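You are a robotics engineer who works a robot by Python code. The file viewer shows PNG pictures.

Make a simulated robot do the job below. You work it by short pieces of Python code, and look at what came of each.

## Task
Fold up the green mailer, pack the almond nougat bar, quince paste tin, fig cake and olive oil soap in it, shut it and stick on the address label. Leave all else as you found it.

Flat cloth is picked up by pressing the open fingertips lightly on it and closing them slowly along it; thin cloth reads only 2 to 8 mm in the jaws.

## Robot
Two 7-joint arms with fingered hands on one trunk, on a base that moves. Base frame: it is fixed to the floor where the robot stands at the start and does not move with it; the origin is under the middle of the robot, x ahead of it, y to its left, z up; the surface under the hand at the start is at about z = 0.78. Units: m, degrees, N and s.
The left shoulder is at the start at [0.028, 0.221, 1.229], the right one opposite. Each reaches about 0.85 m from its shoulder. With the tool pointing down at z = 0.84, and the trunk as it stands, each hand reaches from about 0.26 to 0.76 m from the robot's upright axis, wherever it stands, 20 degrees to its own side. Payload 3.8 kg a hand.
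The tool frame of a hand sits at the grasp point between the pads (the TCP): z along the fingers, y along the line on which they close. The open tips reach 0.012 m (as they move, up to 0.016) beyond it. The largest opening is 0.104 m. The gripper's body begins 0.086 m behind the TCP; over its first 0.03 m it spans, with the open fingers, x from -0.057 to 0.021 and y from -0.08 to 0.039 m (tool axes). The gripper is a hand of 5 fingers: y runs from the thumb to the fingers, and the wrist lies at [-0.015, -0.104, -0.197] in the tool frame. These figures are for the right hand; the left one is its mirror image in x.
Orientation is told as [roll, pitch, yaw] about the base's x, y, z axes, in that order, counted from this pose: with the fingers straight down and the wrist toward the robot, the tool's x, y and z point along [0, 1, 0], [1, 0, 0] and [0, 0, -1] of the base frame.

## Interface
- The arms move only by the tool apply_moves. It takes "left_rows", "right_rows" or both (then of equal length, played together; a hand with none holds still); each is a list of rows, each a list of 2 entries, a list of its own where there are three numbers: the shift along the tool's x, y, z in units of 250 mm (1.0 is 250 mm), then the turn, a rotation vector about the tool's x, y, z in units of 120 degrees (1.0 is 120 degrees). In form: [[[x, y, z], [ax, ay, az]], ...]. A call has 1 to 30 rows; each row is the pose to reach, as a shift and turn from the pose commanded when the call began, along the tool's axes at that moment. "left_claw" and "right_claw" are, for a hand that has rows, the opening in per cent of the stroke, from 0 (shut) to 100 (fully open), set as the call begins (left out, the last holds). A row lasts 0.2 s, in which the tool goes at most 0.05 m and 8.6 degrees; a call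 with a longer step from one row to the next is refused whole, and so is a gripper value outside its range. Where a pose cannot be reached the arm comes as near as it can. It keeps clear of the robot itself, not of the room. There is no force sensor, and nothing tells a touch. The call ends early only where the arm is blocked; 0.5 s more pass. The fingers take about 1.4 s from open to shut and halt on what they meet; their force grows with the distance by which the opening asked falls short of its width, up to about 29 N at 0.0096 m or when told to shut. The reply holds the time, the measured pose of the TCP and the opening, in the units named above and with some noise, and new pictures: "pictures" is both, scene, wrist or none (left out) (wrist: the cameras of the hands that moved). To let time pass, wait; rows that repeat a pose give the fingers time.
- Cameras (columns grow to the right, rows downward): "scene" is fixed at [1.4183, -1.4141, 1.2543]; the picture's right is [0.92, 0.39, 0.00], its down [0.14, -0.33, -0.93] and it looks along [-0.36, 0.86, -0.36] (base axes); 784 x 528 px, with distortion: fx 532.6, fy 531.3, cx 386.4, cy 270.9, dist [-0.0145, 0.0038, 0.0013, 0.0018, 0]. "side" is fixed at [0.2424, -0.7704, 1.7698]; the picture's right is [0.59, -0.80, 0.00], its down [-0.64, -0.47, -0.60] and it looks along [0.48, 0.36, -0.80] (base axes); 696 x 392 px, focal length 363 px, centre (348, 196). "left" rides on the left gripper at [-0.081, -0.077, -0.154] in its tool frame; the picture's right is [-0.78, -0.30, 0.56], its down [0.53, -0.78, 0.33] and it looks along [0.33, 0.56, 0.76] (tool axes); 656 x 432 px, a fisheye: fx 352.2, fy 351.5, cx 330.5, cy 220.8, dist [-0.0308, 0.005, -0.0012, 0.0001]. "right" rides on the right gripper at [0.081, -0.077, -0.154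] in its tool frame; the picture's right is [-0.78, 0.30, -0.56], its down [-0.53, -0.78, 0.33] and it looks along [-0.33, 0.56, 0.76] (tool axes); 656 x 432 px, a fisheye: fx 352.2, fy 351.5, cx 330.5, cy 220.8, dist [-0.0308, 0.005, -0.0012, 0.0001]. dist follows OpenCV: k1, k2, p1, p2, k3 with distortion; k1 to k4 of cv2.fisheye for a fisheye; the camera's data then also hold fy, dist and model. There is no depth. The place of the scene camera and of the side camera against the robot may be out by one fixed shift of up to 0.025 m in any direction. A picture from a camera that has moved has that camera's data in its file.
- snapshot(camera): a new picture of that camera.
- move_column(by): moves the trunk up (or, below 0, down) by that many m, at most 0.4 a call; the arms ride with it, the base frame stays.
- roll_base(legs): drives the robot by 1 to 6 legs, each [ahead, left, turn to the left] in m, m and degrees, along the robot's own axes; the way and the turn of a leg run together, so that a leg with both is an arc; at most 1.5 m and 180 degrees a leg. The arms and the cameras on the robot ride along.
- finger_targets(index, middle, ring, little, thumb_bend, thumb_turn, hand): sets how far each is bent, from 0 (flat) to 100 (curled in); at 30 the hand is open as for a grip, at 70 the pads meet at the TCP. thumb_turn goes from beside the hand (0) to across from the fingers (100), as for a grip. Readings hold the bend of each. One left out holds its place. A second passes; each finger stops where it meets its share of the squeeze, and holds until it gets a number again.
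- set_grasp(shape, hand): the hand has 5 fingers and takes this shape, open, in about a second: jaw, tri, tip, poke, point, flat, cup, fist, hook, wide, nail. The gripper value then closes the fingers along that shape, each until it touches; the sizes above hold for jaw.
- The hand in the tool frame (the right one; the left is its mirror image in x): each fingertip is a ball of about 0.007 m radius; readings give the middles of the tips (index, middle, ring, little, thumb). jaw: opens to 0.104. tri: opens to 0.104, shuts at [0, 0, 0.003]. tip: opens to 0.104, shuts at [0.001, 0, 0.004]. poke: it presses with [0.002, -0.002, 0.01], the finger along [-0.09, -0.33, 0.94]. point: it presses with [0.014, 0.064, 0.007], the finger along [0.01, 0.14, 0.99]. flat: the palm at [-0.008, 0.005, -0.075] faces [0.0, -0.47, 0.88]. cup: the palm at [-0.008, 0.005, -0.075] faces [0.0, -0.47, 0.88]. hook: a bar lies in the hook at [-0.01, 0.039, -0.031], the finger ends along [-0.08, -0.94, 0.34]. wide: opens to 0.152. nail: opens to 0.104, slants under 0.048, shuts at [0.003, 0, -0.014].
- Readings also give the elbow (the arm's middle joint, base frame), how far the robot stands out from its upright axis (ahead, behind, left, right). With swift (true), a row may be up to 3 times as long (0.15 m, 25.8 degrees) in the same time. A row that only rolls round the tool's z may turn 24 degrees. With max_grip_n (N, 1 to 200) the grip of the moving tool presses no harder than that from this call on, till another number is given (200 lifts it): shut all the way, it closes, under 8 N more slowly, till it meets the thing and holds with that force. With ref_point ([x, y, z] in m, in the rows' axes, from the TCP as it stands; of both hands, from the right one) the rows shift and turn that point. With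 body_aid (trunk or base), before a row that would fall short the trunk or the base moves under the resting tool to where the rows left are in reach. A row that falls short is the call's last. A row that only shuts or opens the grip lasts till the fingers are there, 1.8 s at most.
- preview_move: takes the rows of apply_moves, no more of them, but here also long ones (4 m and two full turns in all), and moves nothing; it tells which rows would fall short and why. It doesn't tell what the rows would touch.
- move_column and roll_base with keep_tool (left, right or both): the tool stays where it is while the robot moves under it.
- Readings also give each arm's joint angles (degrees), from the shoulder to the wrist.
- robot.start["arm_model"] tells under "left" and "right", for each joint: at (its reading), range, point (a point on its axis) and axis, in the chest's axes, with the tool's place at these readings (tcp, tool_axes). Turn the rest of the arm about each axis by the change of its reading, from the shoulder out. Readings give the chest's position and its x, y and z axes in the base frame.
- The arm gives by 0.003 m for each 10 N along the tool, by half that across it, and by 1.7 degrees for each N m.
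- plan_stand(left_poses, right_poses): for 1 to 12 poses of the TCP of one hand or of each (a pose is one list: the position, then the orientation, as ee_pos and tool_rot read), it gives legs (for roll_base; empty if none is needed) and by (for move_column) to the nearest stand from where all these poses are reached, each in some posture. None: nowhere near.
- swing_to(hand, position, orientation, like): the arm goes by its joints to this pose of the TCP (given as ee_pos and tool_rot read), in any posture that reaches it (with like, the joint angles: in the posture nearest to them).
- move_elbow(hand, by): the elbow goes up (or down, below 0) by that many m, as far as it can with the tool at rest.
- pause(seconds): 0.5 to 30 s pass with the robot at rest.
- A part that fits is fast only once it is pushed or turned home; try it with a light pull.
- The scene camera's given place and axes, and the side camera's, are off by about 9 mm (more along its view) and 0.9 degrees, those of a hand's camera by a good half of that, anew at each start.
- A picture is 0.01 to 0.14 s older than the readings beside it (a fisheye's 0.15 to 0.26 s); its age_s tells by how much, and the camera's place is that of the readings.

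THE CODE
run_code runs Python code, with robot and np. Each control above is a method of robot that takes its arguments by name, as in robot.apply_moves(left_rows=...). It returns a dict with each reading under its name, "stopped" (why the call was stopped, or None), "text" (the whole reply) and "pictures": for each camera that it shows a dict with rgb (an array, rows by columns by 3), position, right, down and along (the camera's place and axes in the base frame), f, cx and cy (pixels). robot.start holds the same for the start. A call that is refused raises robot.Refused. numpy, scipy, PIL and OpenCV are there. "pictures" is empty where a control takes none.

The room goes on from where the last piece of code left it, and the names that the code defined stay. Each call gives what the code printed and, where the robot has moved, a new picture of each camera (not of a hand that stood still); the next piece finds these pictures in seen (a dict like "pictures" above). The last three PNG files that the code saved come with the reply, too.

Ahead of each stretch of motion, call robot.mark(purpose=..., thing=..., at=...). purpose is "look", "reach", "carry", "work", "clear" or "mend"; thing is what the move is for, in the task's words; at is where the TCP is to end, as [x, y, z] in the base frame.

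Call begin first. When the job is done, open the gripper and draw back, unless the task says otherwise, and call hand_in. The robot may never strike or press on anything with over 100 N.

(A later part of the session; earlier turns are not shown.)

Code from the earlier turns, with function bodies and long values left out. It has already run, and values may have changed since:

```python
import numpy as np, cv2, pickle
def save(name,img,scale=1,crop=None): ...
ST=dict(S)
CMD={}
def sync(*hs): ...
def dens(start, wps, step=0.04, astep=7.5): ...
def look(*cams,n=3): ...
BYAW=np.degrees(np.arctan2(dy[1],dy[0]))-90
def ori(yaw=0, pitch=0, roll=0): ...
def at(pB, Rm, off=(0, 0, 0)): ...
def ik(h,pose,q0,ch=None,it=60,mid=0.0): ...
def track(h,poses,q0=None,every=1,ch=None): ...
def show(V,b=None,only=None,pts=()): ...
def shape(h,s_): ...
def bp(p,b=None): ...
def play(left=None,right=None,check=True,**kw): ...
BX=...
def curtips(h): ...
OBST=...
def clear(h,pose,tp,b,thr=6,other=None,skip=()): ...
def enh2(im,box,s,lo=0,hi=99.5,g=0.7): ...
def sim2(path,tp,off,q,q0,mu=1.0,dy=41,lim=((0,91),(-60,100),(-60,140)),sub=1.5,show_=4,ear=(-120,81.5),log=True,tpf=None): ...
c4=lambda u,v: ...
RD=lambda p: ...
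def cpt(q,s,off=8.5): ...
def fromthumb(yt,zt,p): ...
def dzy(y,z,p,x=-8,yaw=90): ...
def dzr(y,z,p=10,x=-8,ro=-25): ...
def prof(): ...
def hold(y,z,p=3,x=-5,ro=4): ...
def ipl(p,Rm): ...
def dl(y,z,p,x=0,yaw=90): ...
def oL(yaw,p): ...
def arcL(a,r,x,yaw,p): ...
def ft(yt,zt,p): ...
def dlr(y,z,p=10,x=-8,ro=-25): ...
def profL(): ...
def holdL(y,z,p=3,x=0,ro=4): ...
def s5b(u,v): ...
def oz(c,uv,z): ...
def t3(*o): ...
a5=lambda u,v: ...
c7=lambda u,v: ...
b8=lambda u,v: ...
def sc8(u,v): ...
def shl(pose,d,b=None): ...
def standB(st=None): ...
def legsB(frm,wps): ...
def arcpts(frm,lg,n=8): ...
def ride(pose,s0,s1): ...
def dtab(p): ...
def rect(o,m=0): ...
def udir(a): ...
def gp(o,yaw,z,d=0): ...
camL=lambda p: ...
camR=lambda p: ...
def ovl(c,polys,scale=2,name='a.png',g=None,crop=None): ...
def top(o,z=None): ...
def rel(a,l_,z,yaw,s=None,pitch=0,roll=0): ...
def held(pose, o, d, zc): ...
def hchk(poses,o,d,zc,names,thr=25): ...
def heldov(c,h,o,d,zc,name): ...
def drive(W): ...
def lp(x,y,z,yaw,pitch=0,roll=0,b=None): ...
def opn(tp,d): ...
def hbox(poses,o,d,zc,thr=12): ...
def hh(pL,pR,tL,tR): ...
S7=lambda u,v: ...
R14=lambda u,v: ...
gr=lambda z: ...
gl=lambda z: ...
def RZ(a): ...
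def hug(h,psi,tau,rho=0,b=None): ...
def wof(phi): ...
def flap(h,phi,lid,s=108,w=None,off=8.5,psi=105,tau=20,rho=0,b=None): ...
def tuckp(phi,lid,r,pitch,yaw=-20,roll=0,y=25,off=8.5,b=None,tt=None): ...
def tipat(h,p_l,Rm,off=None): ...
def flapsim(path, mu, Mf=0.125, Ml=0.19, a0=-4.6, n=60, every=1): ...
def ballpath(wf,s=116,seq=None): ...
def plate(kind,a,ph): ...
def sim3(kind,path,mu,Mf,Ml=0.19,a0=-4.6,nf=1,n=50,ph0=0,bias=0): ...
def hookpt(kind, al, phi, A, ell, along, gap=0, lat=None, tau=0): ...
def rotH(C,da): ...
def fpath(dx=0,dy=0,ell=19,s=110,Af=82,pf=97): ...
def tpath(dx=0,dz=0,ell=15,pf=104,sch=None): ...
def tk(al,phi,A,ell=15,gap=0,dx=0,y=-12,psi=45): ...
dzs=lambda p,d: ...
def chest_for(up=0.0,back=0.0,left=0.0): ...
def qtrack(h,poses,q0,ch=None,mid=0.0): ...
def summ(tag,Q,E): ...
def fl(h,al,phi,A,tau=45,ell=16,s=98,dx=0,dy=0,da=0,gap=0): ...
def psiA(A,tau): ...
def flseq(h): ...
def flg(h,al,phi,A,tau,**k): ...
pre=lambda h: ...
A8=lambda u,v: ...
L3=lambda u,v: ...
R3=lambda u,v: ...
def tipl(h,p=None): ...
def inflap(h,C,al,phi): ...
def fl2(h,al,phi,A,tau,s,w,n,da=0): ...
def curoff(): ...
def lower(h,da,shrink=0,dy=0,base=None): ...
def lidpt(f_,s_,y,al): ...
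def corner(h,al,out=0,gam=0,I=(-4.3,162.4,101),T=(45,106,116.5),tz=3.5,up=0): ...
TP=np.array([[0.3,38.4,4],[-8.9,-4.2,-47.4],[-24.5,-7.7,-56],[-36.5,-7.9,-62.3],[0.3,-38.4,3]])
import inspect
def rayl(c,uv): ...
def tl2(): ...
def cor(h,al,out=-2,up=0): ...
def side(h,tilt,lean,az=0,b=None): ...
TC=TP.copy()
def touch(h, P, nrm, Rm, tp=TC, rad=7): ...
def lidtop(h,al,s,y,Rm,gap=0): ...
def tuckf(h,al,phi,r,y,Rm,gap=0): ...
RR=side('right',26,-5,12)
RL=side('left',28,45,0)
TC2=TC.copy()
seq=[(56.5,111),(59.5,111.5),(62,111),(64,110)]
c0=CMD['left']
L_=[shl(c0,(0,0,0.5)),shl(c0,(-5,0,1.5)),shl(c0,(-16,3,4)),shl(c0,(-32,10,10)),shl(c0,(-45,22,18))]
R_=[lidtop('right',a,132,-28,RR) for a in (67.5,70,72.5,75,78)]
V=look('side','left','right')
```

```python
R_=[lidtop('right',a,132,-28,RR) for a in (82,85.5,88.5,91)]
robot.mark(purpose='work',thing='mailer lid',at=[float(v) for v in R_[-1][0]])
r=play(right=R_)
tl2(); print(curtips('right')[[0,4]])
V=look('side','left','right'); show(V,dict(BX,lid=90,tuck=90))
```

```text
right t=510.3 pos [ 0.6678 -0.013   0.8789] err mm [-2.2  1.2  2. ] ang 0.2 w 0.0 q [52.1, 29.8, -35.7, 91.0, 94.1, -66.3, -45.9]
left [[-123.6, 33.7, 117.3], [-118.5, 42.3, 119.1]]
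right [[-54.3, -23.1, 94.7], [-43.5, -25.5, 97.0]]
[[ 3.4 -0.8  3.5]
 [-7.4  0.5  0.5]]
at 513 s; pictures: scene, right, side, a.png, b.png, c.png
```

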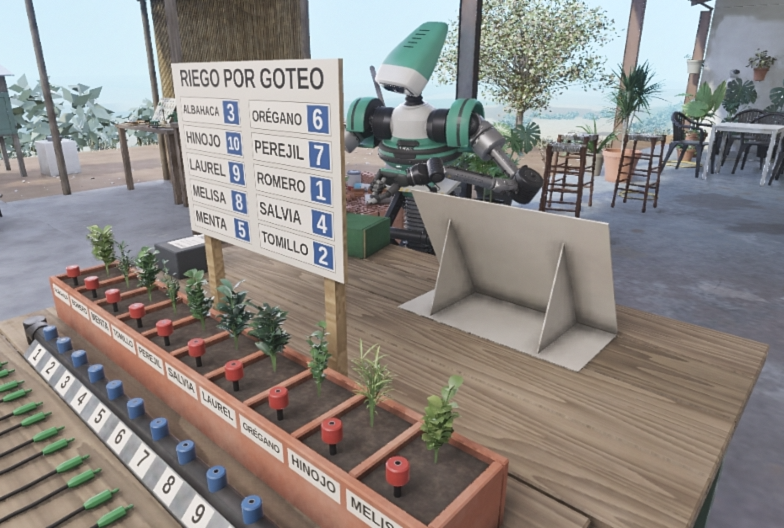

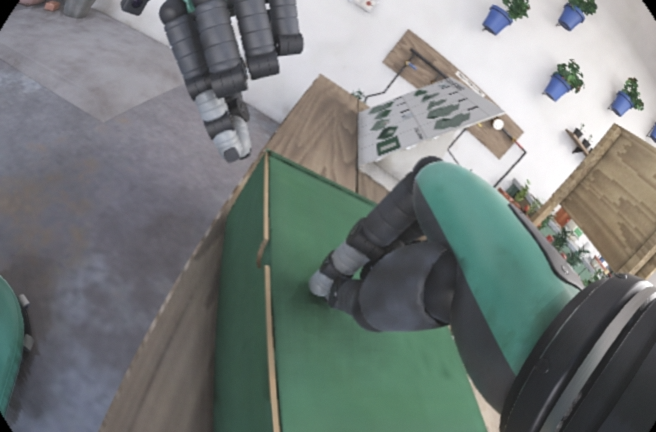

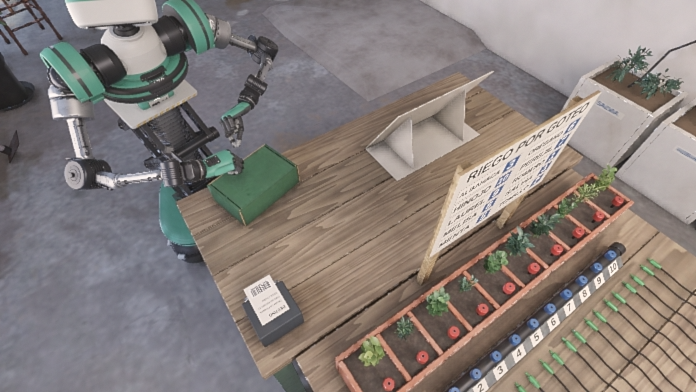

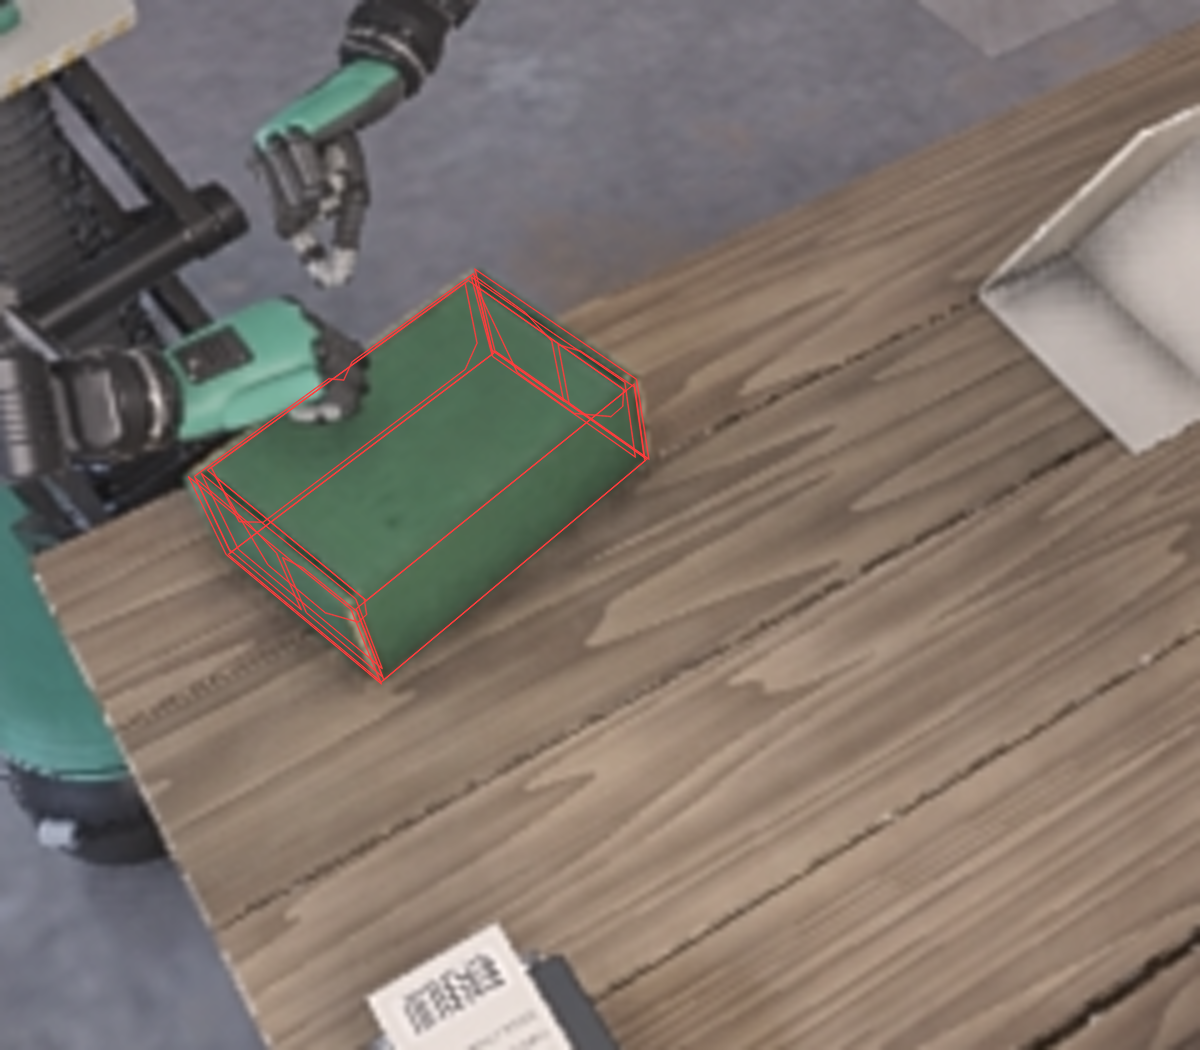

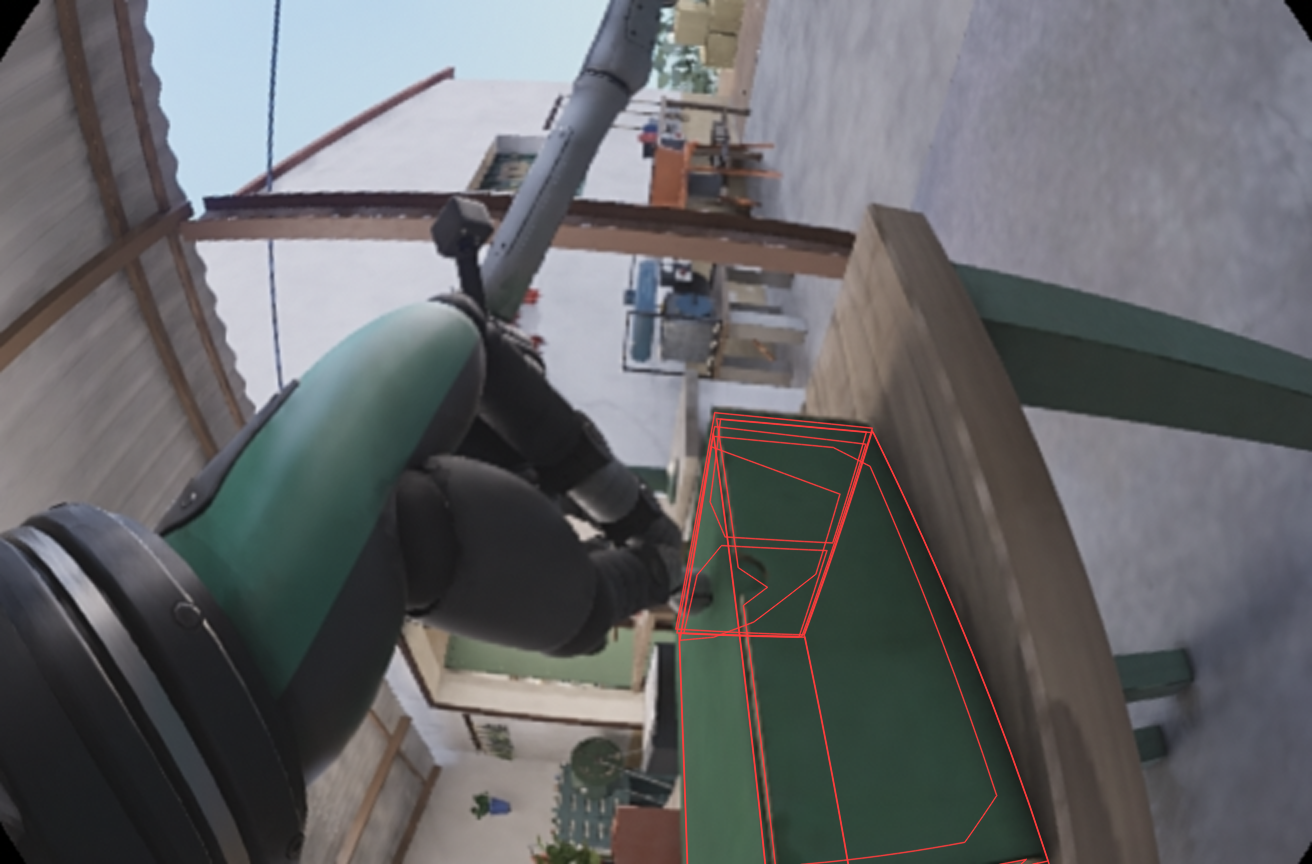

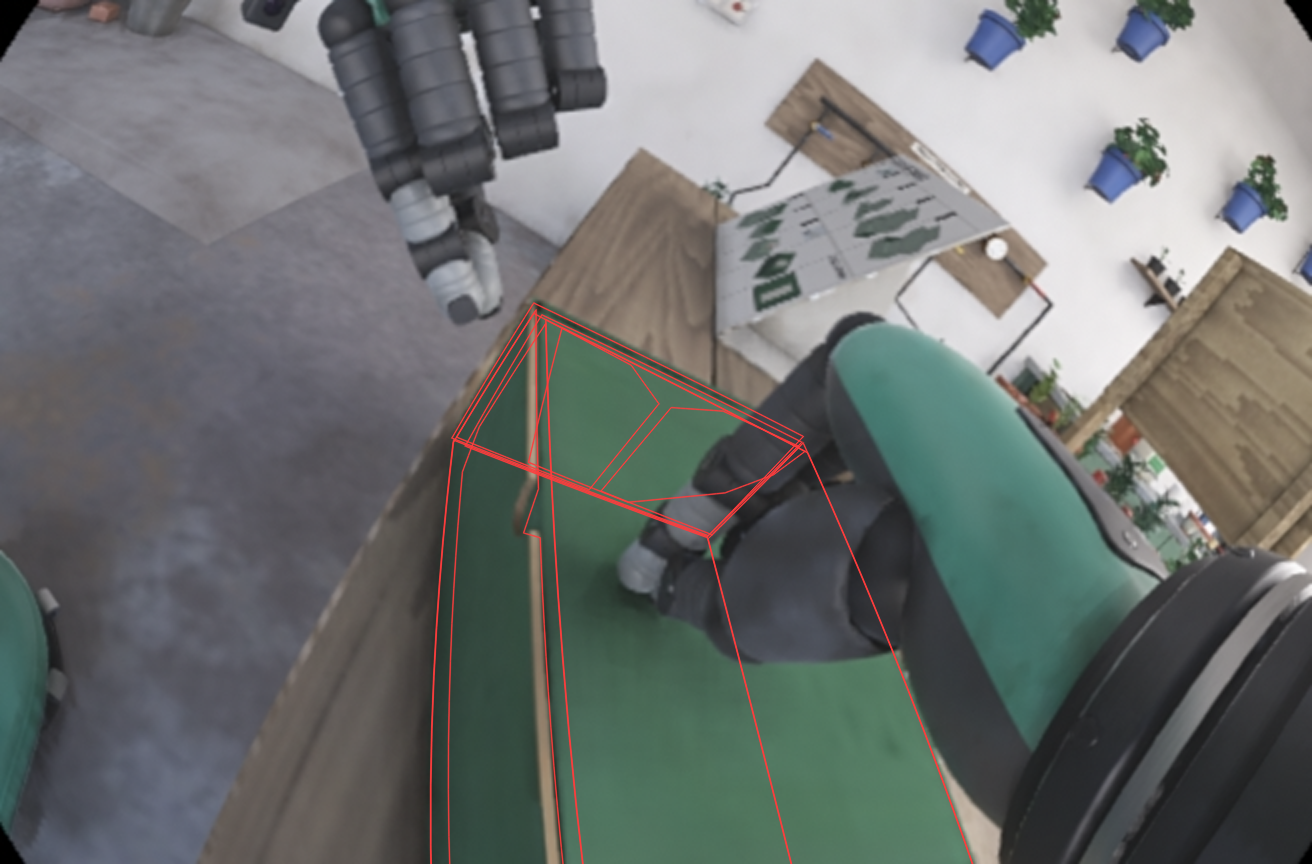

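```python
R_=[lidtop('right',a,132,-28,RR) for a in (92,93)]
robot.mark(purpose='work',thing='mailer lid',at=[float(v) for v in R_[-1][0]])
r=play(right=R_)
tl2(); print(curtips('right')[[0,4]])
V=look('left','right'); 
save('a.png',enh2(V['right']['rgb'],(200,130,400,432),3,1,99,0.8)); save('b.png',enh2(V['left']['rgb'],(300,180,500,432),4,1,80,0.8))
```

```text
right t=514.1 pos [ 0.669  -0.0126  0.8754] err mm [-1.   1.5  3.2] ang 0.4 w 0.0 q [51.8, 29.6, -35.8, 90.7, 94.0, -66.1, -46.4]
left [[-123.7, 33.6, 117.4], [-118.6, 42.2, 119.2]]
right [[-54.7, -21.9, 91.2], [-44.0, -24.4, 93.5]]
[[ 3.4 -0.8  3.5]
 [-7.4  0.5  0.5]]
at 516 s; pictures: scene, right, side, a.png, b.png
```

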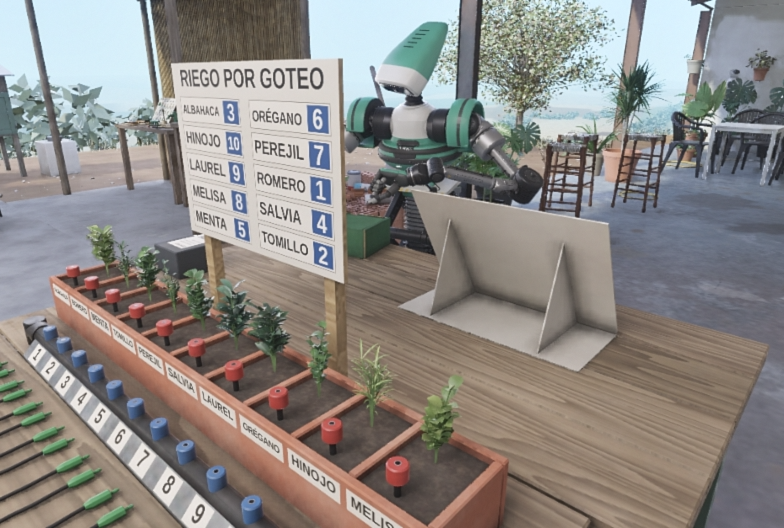

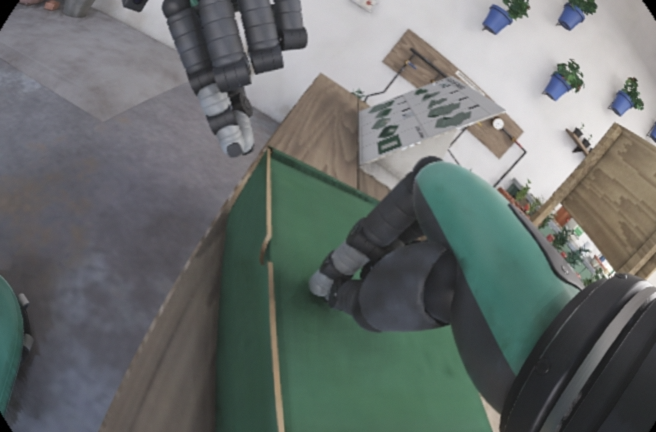

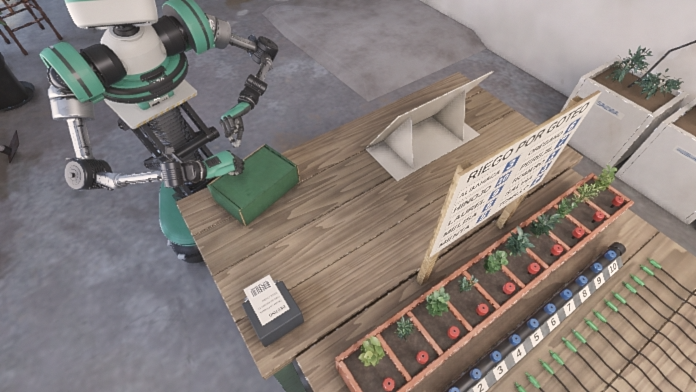

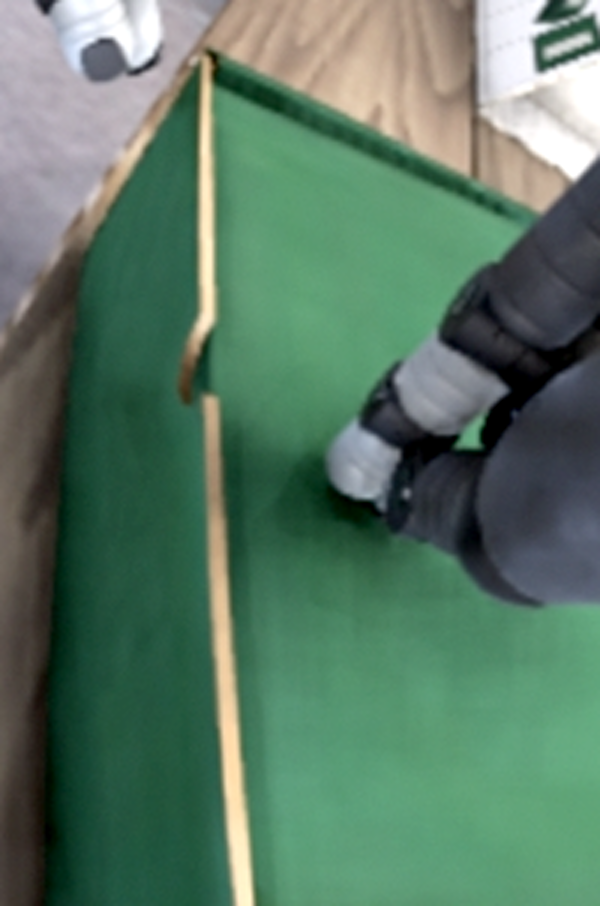

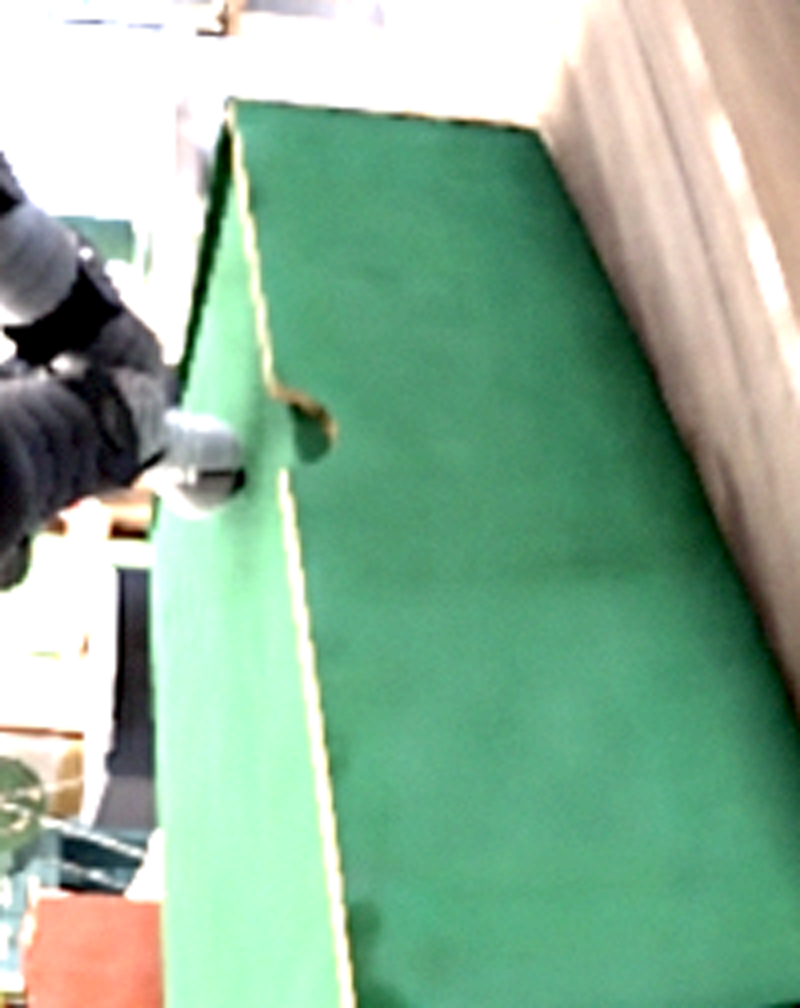

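```python
c0=CMD['right']; R_=[shl(c0,(0,0,6)),shl(c0,(0,-2,16)),shl(c0,(0,-8,32)),shl(c0,(0,-18,50))]
robot.mark(purpose='clear',thing='mailer lid',at=[float(v) for v in R_[-1][0]])
r=play(right=R_)
tl2()
V=look('side','left','right'); show(V,dict(BX,lid=91,tuck=90))
save('a.png',enh2(V['left']['rgb'],(300,180,500,432),4,1,80,0.8))
```

```text
right t=517.8 pos [ 0.6512 -0.012   0.9234] err mm [-0.8  1.   1.2] ang 0.4 w 0.0 q [56.2, 32.6, -34.3, 93.1, 96.9, -69.3, -42.0]
left [[-123.7, 33.6, 117.5], [-118.6, 42.2, 119.3]]
right [[-54.3, -39.7, 139.2], [-44.7, -42.1, 139.4]]
at 520 s; pictures: scene, right, side, b.png, c.png, a.png
```

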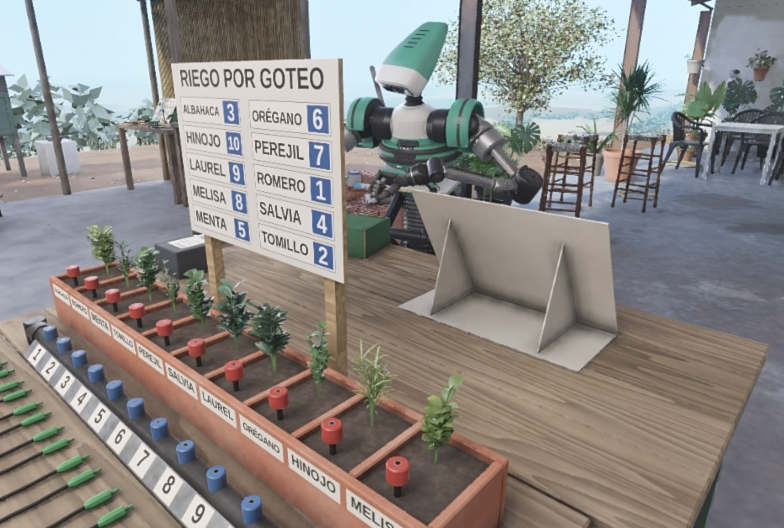

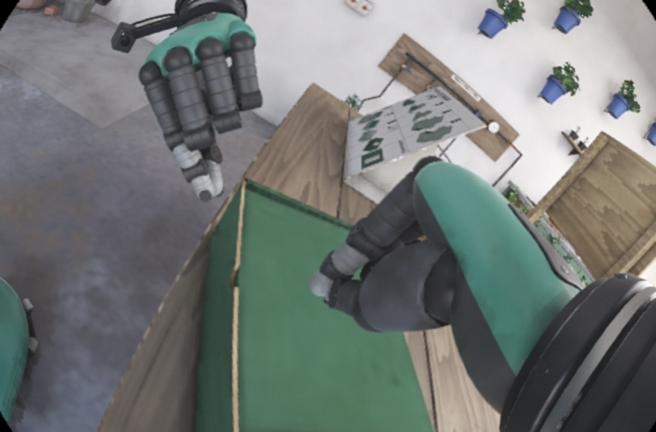

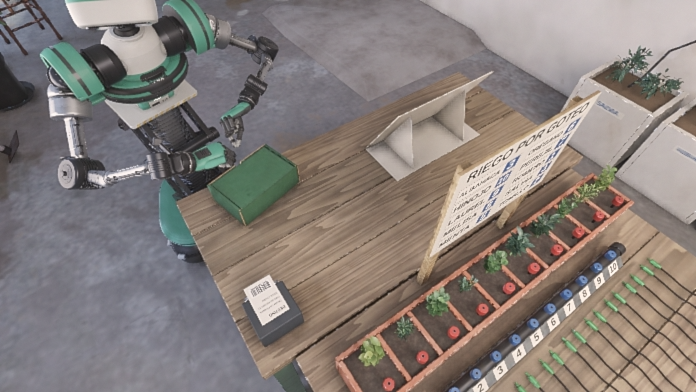

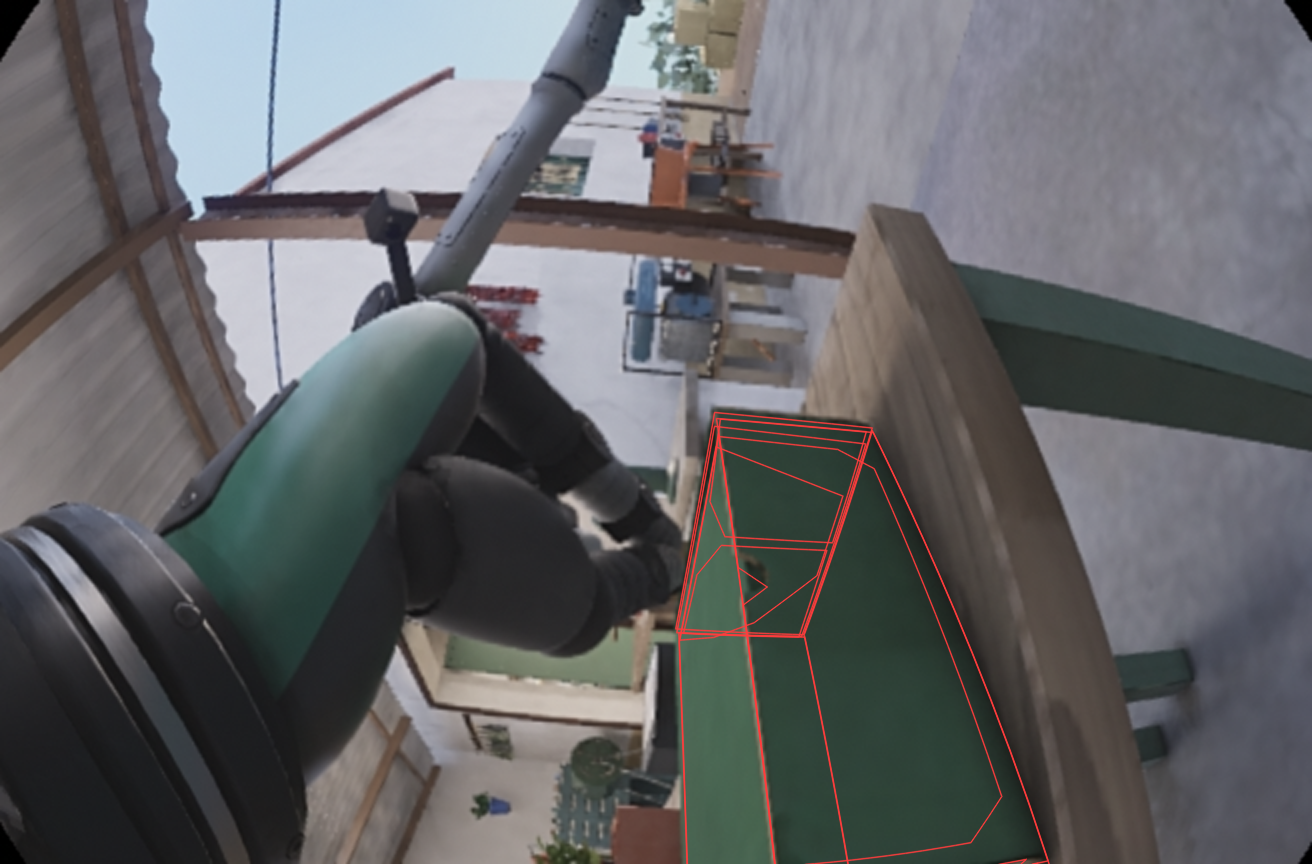

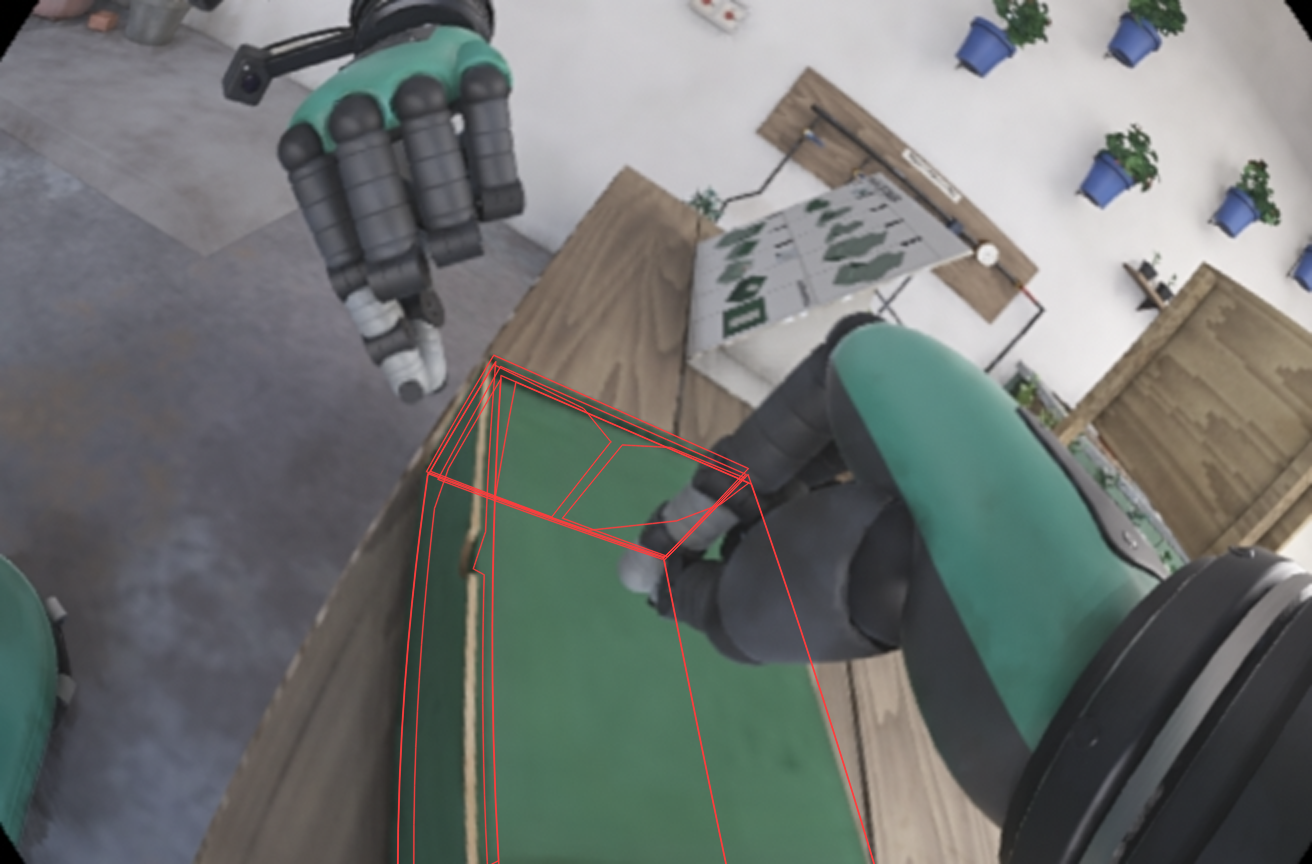

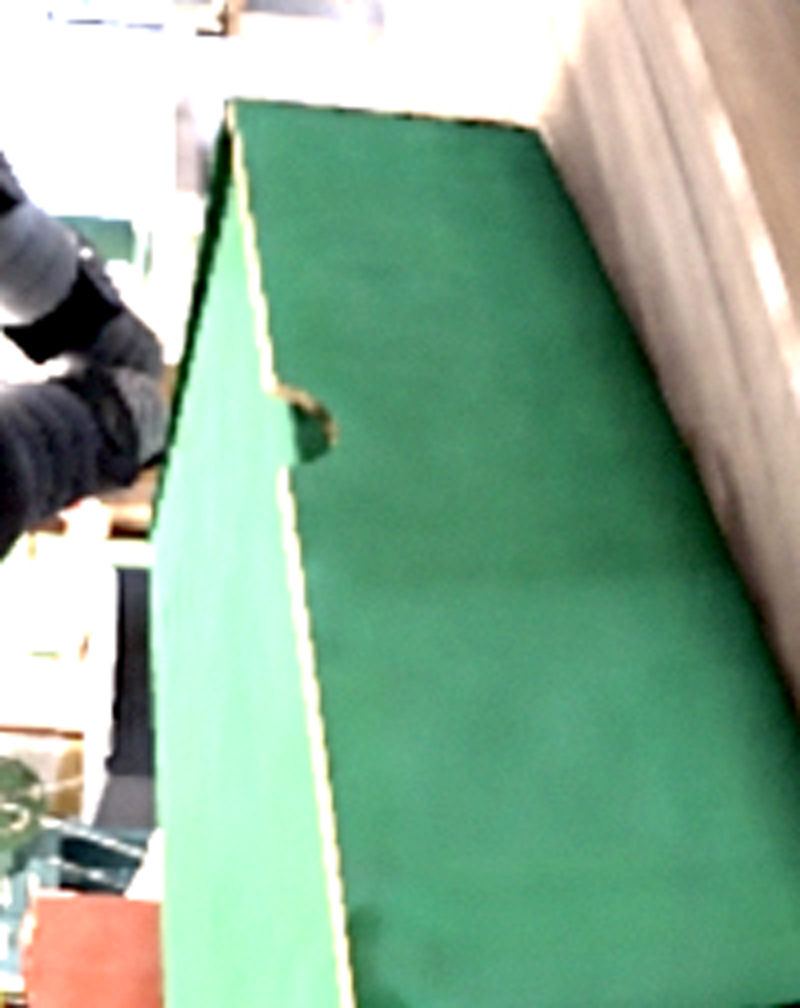

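```python
BX.update(lid=92,tuck=89,dL=90,dR=90)
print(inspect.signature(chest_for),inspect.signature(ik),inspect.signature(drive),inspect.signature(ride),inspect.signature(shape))
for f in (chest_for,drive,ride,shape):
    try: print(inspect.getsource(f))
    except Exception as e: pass
print(np.round(RZ(-BYAW)@ori(0,60,0),2)); print(standB()); print({k:(np.round(v[0]).tolist(),v[1:]) for k,v in OBST.items() if k in('disp','label')})
save('a.png',enh2(V['side']['rgb'],(230,262,320,352),10,1,99.5,1.0))
```

```text
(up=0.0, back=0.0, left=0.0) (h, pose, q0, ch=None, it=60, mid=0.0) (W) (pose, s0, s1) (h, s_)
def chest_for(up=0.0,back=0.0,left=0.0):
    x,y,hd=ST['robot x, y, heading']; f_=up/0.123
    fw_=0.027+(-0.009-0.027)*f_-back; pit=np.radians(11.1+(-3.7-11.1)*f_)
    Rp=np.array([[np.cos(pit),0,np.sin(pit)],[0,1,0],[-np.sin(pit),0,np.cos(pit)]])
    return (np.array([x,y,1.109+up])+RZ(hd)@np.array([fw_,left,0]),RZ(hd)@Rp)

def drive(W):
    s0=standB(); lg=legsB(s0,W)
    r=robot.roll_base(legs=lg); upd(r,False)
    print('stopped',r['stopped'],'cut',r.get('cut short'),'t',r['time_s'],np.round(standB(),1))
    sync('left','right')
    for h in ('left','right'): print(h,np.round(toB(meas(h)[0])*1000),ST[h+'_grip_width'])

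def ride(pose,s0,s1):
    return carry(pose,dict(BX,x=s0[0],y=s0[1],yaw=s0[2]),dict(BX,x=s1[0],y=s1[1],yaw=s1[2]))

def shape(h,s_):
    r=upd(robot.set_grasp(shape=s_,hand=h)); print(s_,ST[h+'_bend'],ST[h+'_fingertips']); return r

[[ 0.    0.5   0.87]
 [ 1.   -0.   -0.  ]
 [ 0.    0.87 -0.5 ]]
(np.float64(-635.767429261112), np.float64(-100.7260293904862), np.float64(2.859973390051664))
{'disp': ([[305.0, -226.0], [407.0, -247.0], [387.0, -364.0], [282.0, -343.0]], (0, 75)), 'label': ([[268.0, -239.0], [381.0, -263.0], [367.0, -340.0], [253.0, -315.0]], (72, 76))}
at 520 s; pictures: a.png
```

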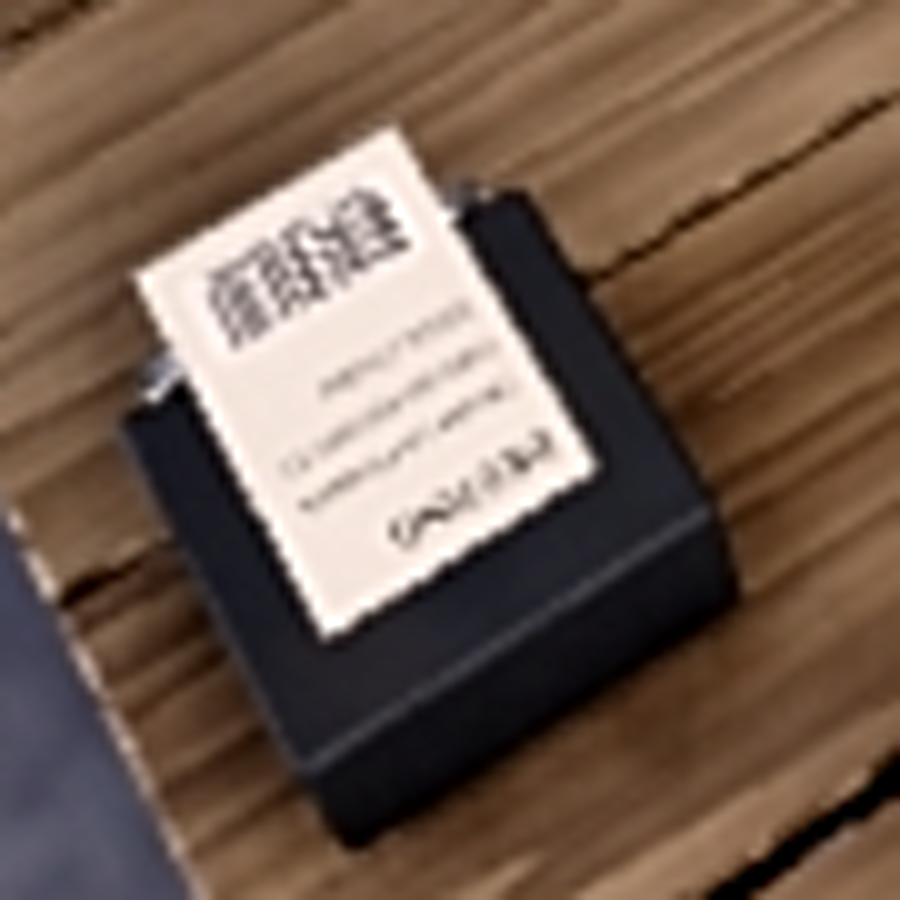

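```python
LN=np.array([259.4,-277.9]); LH=-11.6; LZ=75.
TRI=TP.copy(); TRI[0]=(8,7,3.5); TRI[1]=(-9,7,3.5); TRI[4]=(0,-7.5,3)
TRO=TRI.copy(); TRO[0,1]=TRO[1,1]=27; TRO[4,1]=-27
def lgr(d,dz=0,pitch=60,yaw=None,lat=0):
    p=LN+d*udir(LH)+lat*udir(LH+90)
    return at((p[0],p[1],LZ+dz),ori(LH if yaw is None else yaw,pitch,0),np.array([0,0,0.0033]))
def lpl(x,y,z,pitch,yaw=0,roll=0):
    return at(bp((x,y,z)),ori(BX['yaw']+yaw,pitch,roll),np.array([0,0,0.0033]))
ch=chest_for(0,-0.085)
s0=standB(); s1=(s0[0]+85*np.cos(np.radians(s0[2])),s0[1]+85*np.sin(np.radians(s0[2])),s0[2])
for pit in (70,60,52):
    pre=lgr(-50,40,pit); pre0=ride(pre,s1,s0)
    P1=dens(CMD['right'],[pre0],0.04,8); Q,E=qtrack('right',P1,ST['right_joint angles']); summ(('to pre',pit,len(P1)),Q,E)
    P2=dens(pre,[lgr(-20,0,pit),lgr(14,0,pit),lgr(-30,60,pit),lpl(-44,-18,160,50),lpl(-44,-18,108,50)],0.04,8); Q2,E=qtrack('right',P2,Q[-1],ch); summ(('rest',len(P2)),Q2,E)
    print(Q2[[3,-1]].round())
    print(clear('right',lgr(14,0,pit),TRO,BX,25,skip=('label',)))
    track('right',[lgr(14,0,pit)],Q2[3],ch=ch)
for pit in (60,50,45):
    print(pit,clear('right',lpl(-44,-18,106,pit),TRI,BX,15))
```

```text
('to pre', 70, 13) err 0.000 q4max 105 q5 -3..94 q6 -62..12 q7 -41..-10 maxstep 13
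('rest', 17) err 0.000 q4max 137 q5 -3..130 q6 4..39 q7 -156..-20 maxstep 72
[[  45.  -17.   19.   61.   -3.   18.  -22.]
 [ -17.  -10.  -36.  132.  117.   30. -145.]]
{'wrist/table': -2, 'indexT/disp': 20, 'middleT/disp': 20, 'wrist/sR': 22, 'thumbT/disp': 23}
0 [ 51 -12  20  44  -2  27 -21] err 0.0000 elbow [-270. -251.  121.] wrist [  51. -250.   45.]
('to pre', 60, 13) err 0.000 q4max 105 q5 -70..93 q6 -62..-8 q7 -40..47 maxstep 47
('rest', 17) err 0.000 q4max 137 q5 -106..-43 q6 -41..-7 q7 25..105 maxstep 32
[[ 43. -12.   9.  68. -98. -11.  81.]
 [-15.  -8. -37. 132. -64. -32.  37.]]
{'indexT/disp': 17, 'middleT/disp': 17, 'wrist/sR': 22, 'index2/disp': 24, 'wrist/eBR': 25}
0 [  48   -2   -3   55 -107  -19  106] err 0.0000 elbow [-277. -290.  106.] wrist [  49. -250.   85.]
('to pre', 52, 13) err 0.000 q4max 104 q5 -45..93 q6 -63..-23 q7 -39..31 maxstep 18
('rest', 17) err 0.000 q4max 137 q5 -77..-34 q6 -34..-6 q7 11..48 maxstep 28
[[ 45. -17.  14.  71. -49. -14.  27.]
 [-24. -20. -34. 132. -59. -21.  23.]]
{'indexT/disp': 14, 'middleT/disp': 14, 'index2/disp': 21, 'middle2/disp': 23}
0 [ 53 -22  32  59 -70  -2  33] err 0.0002 elbow [-274. -209.  135.] wrist [  52. -251.  116.]
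60 {'thumb2/F': 1, 'thumb2/lid': 3, 'thumb2/tuck': 4, 'thumbT/lid': 8}
50 {'thumb2/F': 6, 'thumb2/lid': 8, 'thumb2/tuck': 8, 'thumbT/lid': 9}
45 {'thumb2/F': 8, 'thumbT/lid': 10, 'thumb2/lid': 10, 'thumb2/tuck': 11}
at 520 s; pictures: none, as the robot has not moved
```

```python
for fw,lf in ((0.08,-0.07),(0.075,-0.11),(0.06,-0.14)):
  ch=chest_for(0,-fw,lf)
  p1=np.array(s0[:2])+1000*fw*udir(s0[2])+1000*lf*udir(s0[2]+90); s1=(p1[0],p1[1],s0[2]); print('stand',np.round(s1))
  for pit in (62,55):
    pre=lgr(-50,40,pit); pre0=ride(pre,s1,s0)
    P1=dens(CMD['right'],[pre0],0.04,8); Q,E=qtrack('right',P1,ST['right_joint angles']); summ(('to pre',pit,len(P1)),Q,E)
    P2=dens(pre,[lgr(-20,0,pit),lgr(14,0,pit),lgr(-30,60,pit),lpl(-44,-18,160,50),lpl(-44,-18,108,50)],0.04,8); Q2,E=qtrack('right',P2,Q[-1],ch); summ(('rest',len(P2)),Q2,E)
    track('right',[lgr(14,0,pit)],Q2[3],ch=ch); track('right',P2[-1:],Q2[-1],ch=ch)
```

```text
stand [-552. -167.    3.]
('to pre', 62, 13) err 0.000 q4max 104 q5 -106..93 q6 -62..-13 q7 -40..84 maxstep 42
('rest', 17) err 0.000 q4max 125 q5 -114..-61 q6 -38..-15 q7 30..113 maxstep 18
0 [  52   -7  -10   46 -114  -29  113] err 0.0000 elbow [-267. -332.  123.] wrist [  49. -250.   77.]
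0 [-13 -17 -43 121 -79 -33  44] err 0.0000 elbow [-574. -283.   65.] wrist [-304. -118.  157.]
('to pre', 55, 13) err 0.000 q4max 104 q5 -71..93 q6 -62..-22 q7 -39..55 maxstep 28
('rest', 17) err 0.000 q4max 125 q5 -93..-55 q6 -39..-20 q7 28..89 maxstep 21
0 [ 51 -11  -2  51 -97 -23  90] err 0.0000 elbow [-271. -319.  122.] wrist [  51. -250.  104.]
0 [-13 -17 -44 121 -78 -34  44] err 0.0000 elbow [-571. -286.   63.] wrist [-304. -118.  157.]
stand [-555. -207.    3.]
('to pre', 62, 13) err 0.000 q4max 104 q5 -109..92 q6 -62..-13 q7 -40..88 maxstep 49
('rest', 17) err 0.000 q4max 118 q5 -116..-70 q6 -44..-22 q7 38..116 maxstep 17
0 [  57  -11  -12   37 -116  -34  116] err 0.0000 elbow [-257. -353.  144.] wrist [  49. -250.   77.]
0 [ -5 -17 -48 114 -82 -42  50] err 0.0000 elbow [-542. -321.   55.] wrist [-304. -118.  157.]
('to pre', 55, 13) err 0.000 q4max 103 q5 -83..92 q6 -62..-21 q7 -39..62 maxstep 28
('rest', 17) err 0.000 q4max 118 q5 -98..-64 q6 -45..-25 q7 37..95 maxstep 19
0 [  55  -13   -7   43 -100  -29   96] err 0.0000 elbow [-262. -347.  140.] wrist [  51. -250.  104.]
0 [ -4 -16 -48 114 -81 -43  50] err 0.0000 elbow [-538. -325.   53.] wrist [-304. -118.  157.]
stand [-569. -238.    3.]
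('to pre', 62, 13) err 0.000 q4max 102 q5 -108..92 q6 -62..-12 q7 -40..92 maxstep 53
('rest', 17) err 0.563 q4max 52 q5 -114..41 q6 -48..-17 q7 98..132 maxstep 106
0 [ 77 -14 -86   5 -51 -46 133] err 0.0070 elbow [-244. -343.  212.] wrist [  45. -252.   82.]
0 [ 77 -15 -52   5 -57 -30 102] err 0.4798 elbow [-238. -344.  226.] wrist [  47. -244.   95.]
('to pre', 55, 13) err 0.000 q4max 101 q5 -83..92 q6 -62..-26 q7 -39..72 maxstep 25
('rest', 17) err 0.000 q4max 110 q5 -98..-68 q6 -50..-30 q7 43..109 maxstep 24
0 [  67  -13  -18   23 -100  -36  110] err 0.0001 elbow [-246. -367.  189.] wrist [  51. -250.  104.]
0 [  4 -17 -51 106 -80 -48  54] err 0.0000 elbow [-514. -348.   50.] wrist [-304. -118.  157.]
at 520 s; pictures: none, as the robot has not moved
```

```python
s1=(-550,-175,2.9)
for h in ('left','right'):
    for t in (0.25,0.5,0.75,1,1.2):
        st=tuple(np.array(s0)+t*(np.array(s1)-np.array(s0)))
        print(h,t,clear(h,ride(CMD[h],s0,st),curtips(h),BX,25))
print(legsB(s0,[s1]))
```

```text
left 0.25 {}
left 0.5 {'indexT/F': 23}
left 0.75 {}
left 1 {}
left 1.2 {}
right 0.25 {}
right 0.5 {}
right 0.75 {}
right 1 {}
right 1.2 {}
[[0.08192727615684625, -0.07848946793812923, 0.040026609948335956]]
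at 520 s; pictures: none, as the robot has not moved
```

```python
robot.mark(purpose='reach',thing='address label',at=[float(v) for v in lgr(14,0,56)[0]])
drive([s1])
shape('right','tri')
sync('left','right'); print(np.round(standB(),1)); tl2()
V=look('side','right'); show(V,BX)
```

```text
stopped None cut None t 522.5 [-541.7 -176.7    2.8]
left [ -84. -109.  121.] 0.0003
right [  -5. -182.  144.] 0.0
tri [33.0, 36.0, 95.0, 96.0, 34.0, 97.0] [[0.0084, 0.056, 0.0043], [-0.0087, 0.0508, 0.0038], [-0.0251, -0.0068, -0.0562], [-0.0373, -0.008, -0.0616], [0.0003, -0.0573, 0.0014]]
[-542.1 -176.5    2.8]
left [[-44.1, -44.6, 115.3], [-39.0, -36.0, 117.1]]
right [[32.3, -67.9, 164.2], [14.3, -169.7, 116.9]]
at 525 s; pictures: scene, right, left, side, a.png, b.png
```

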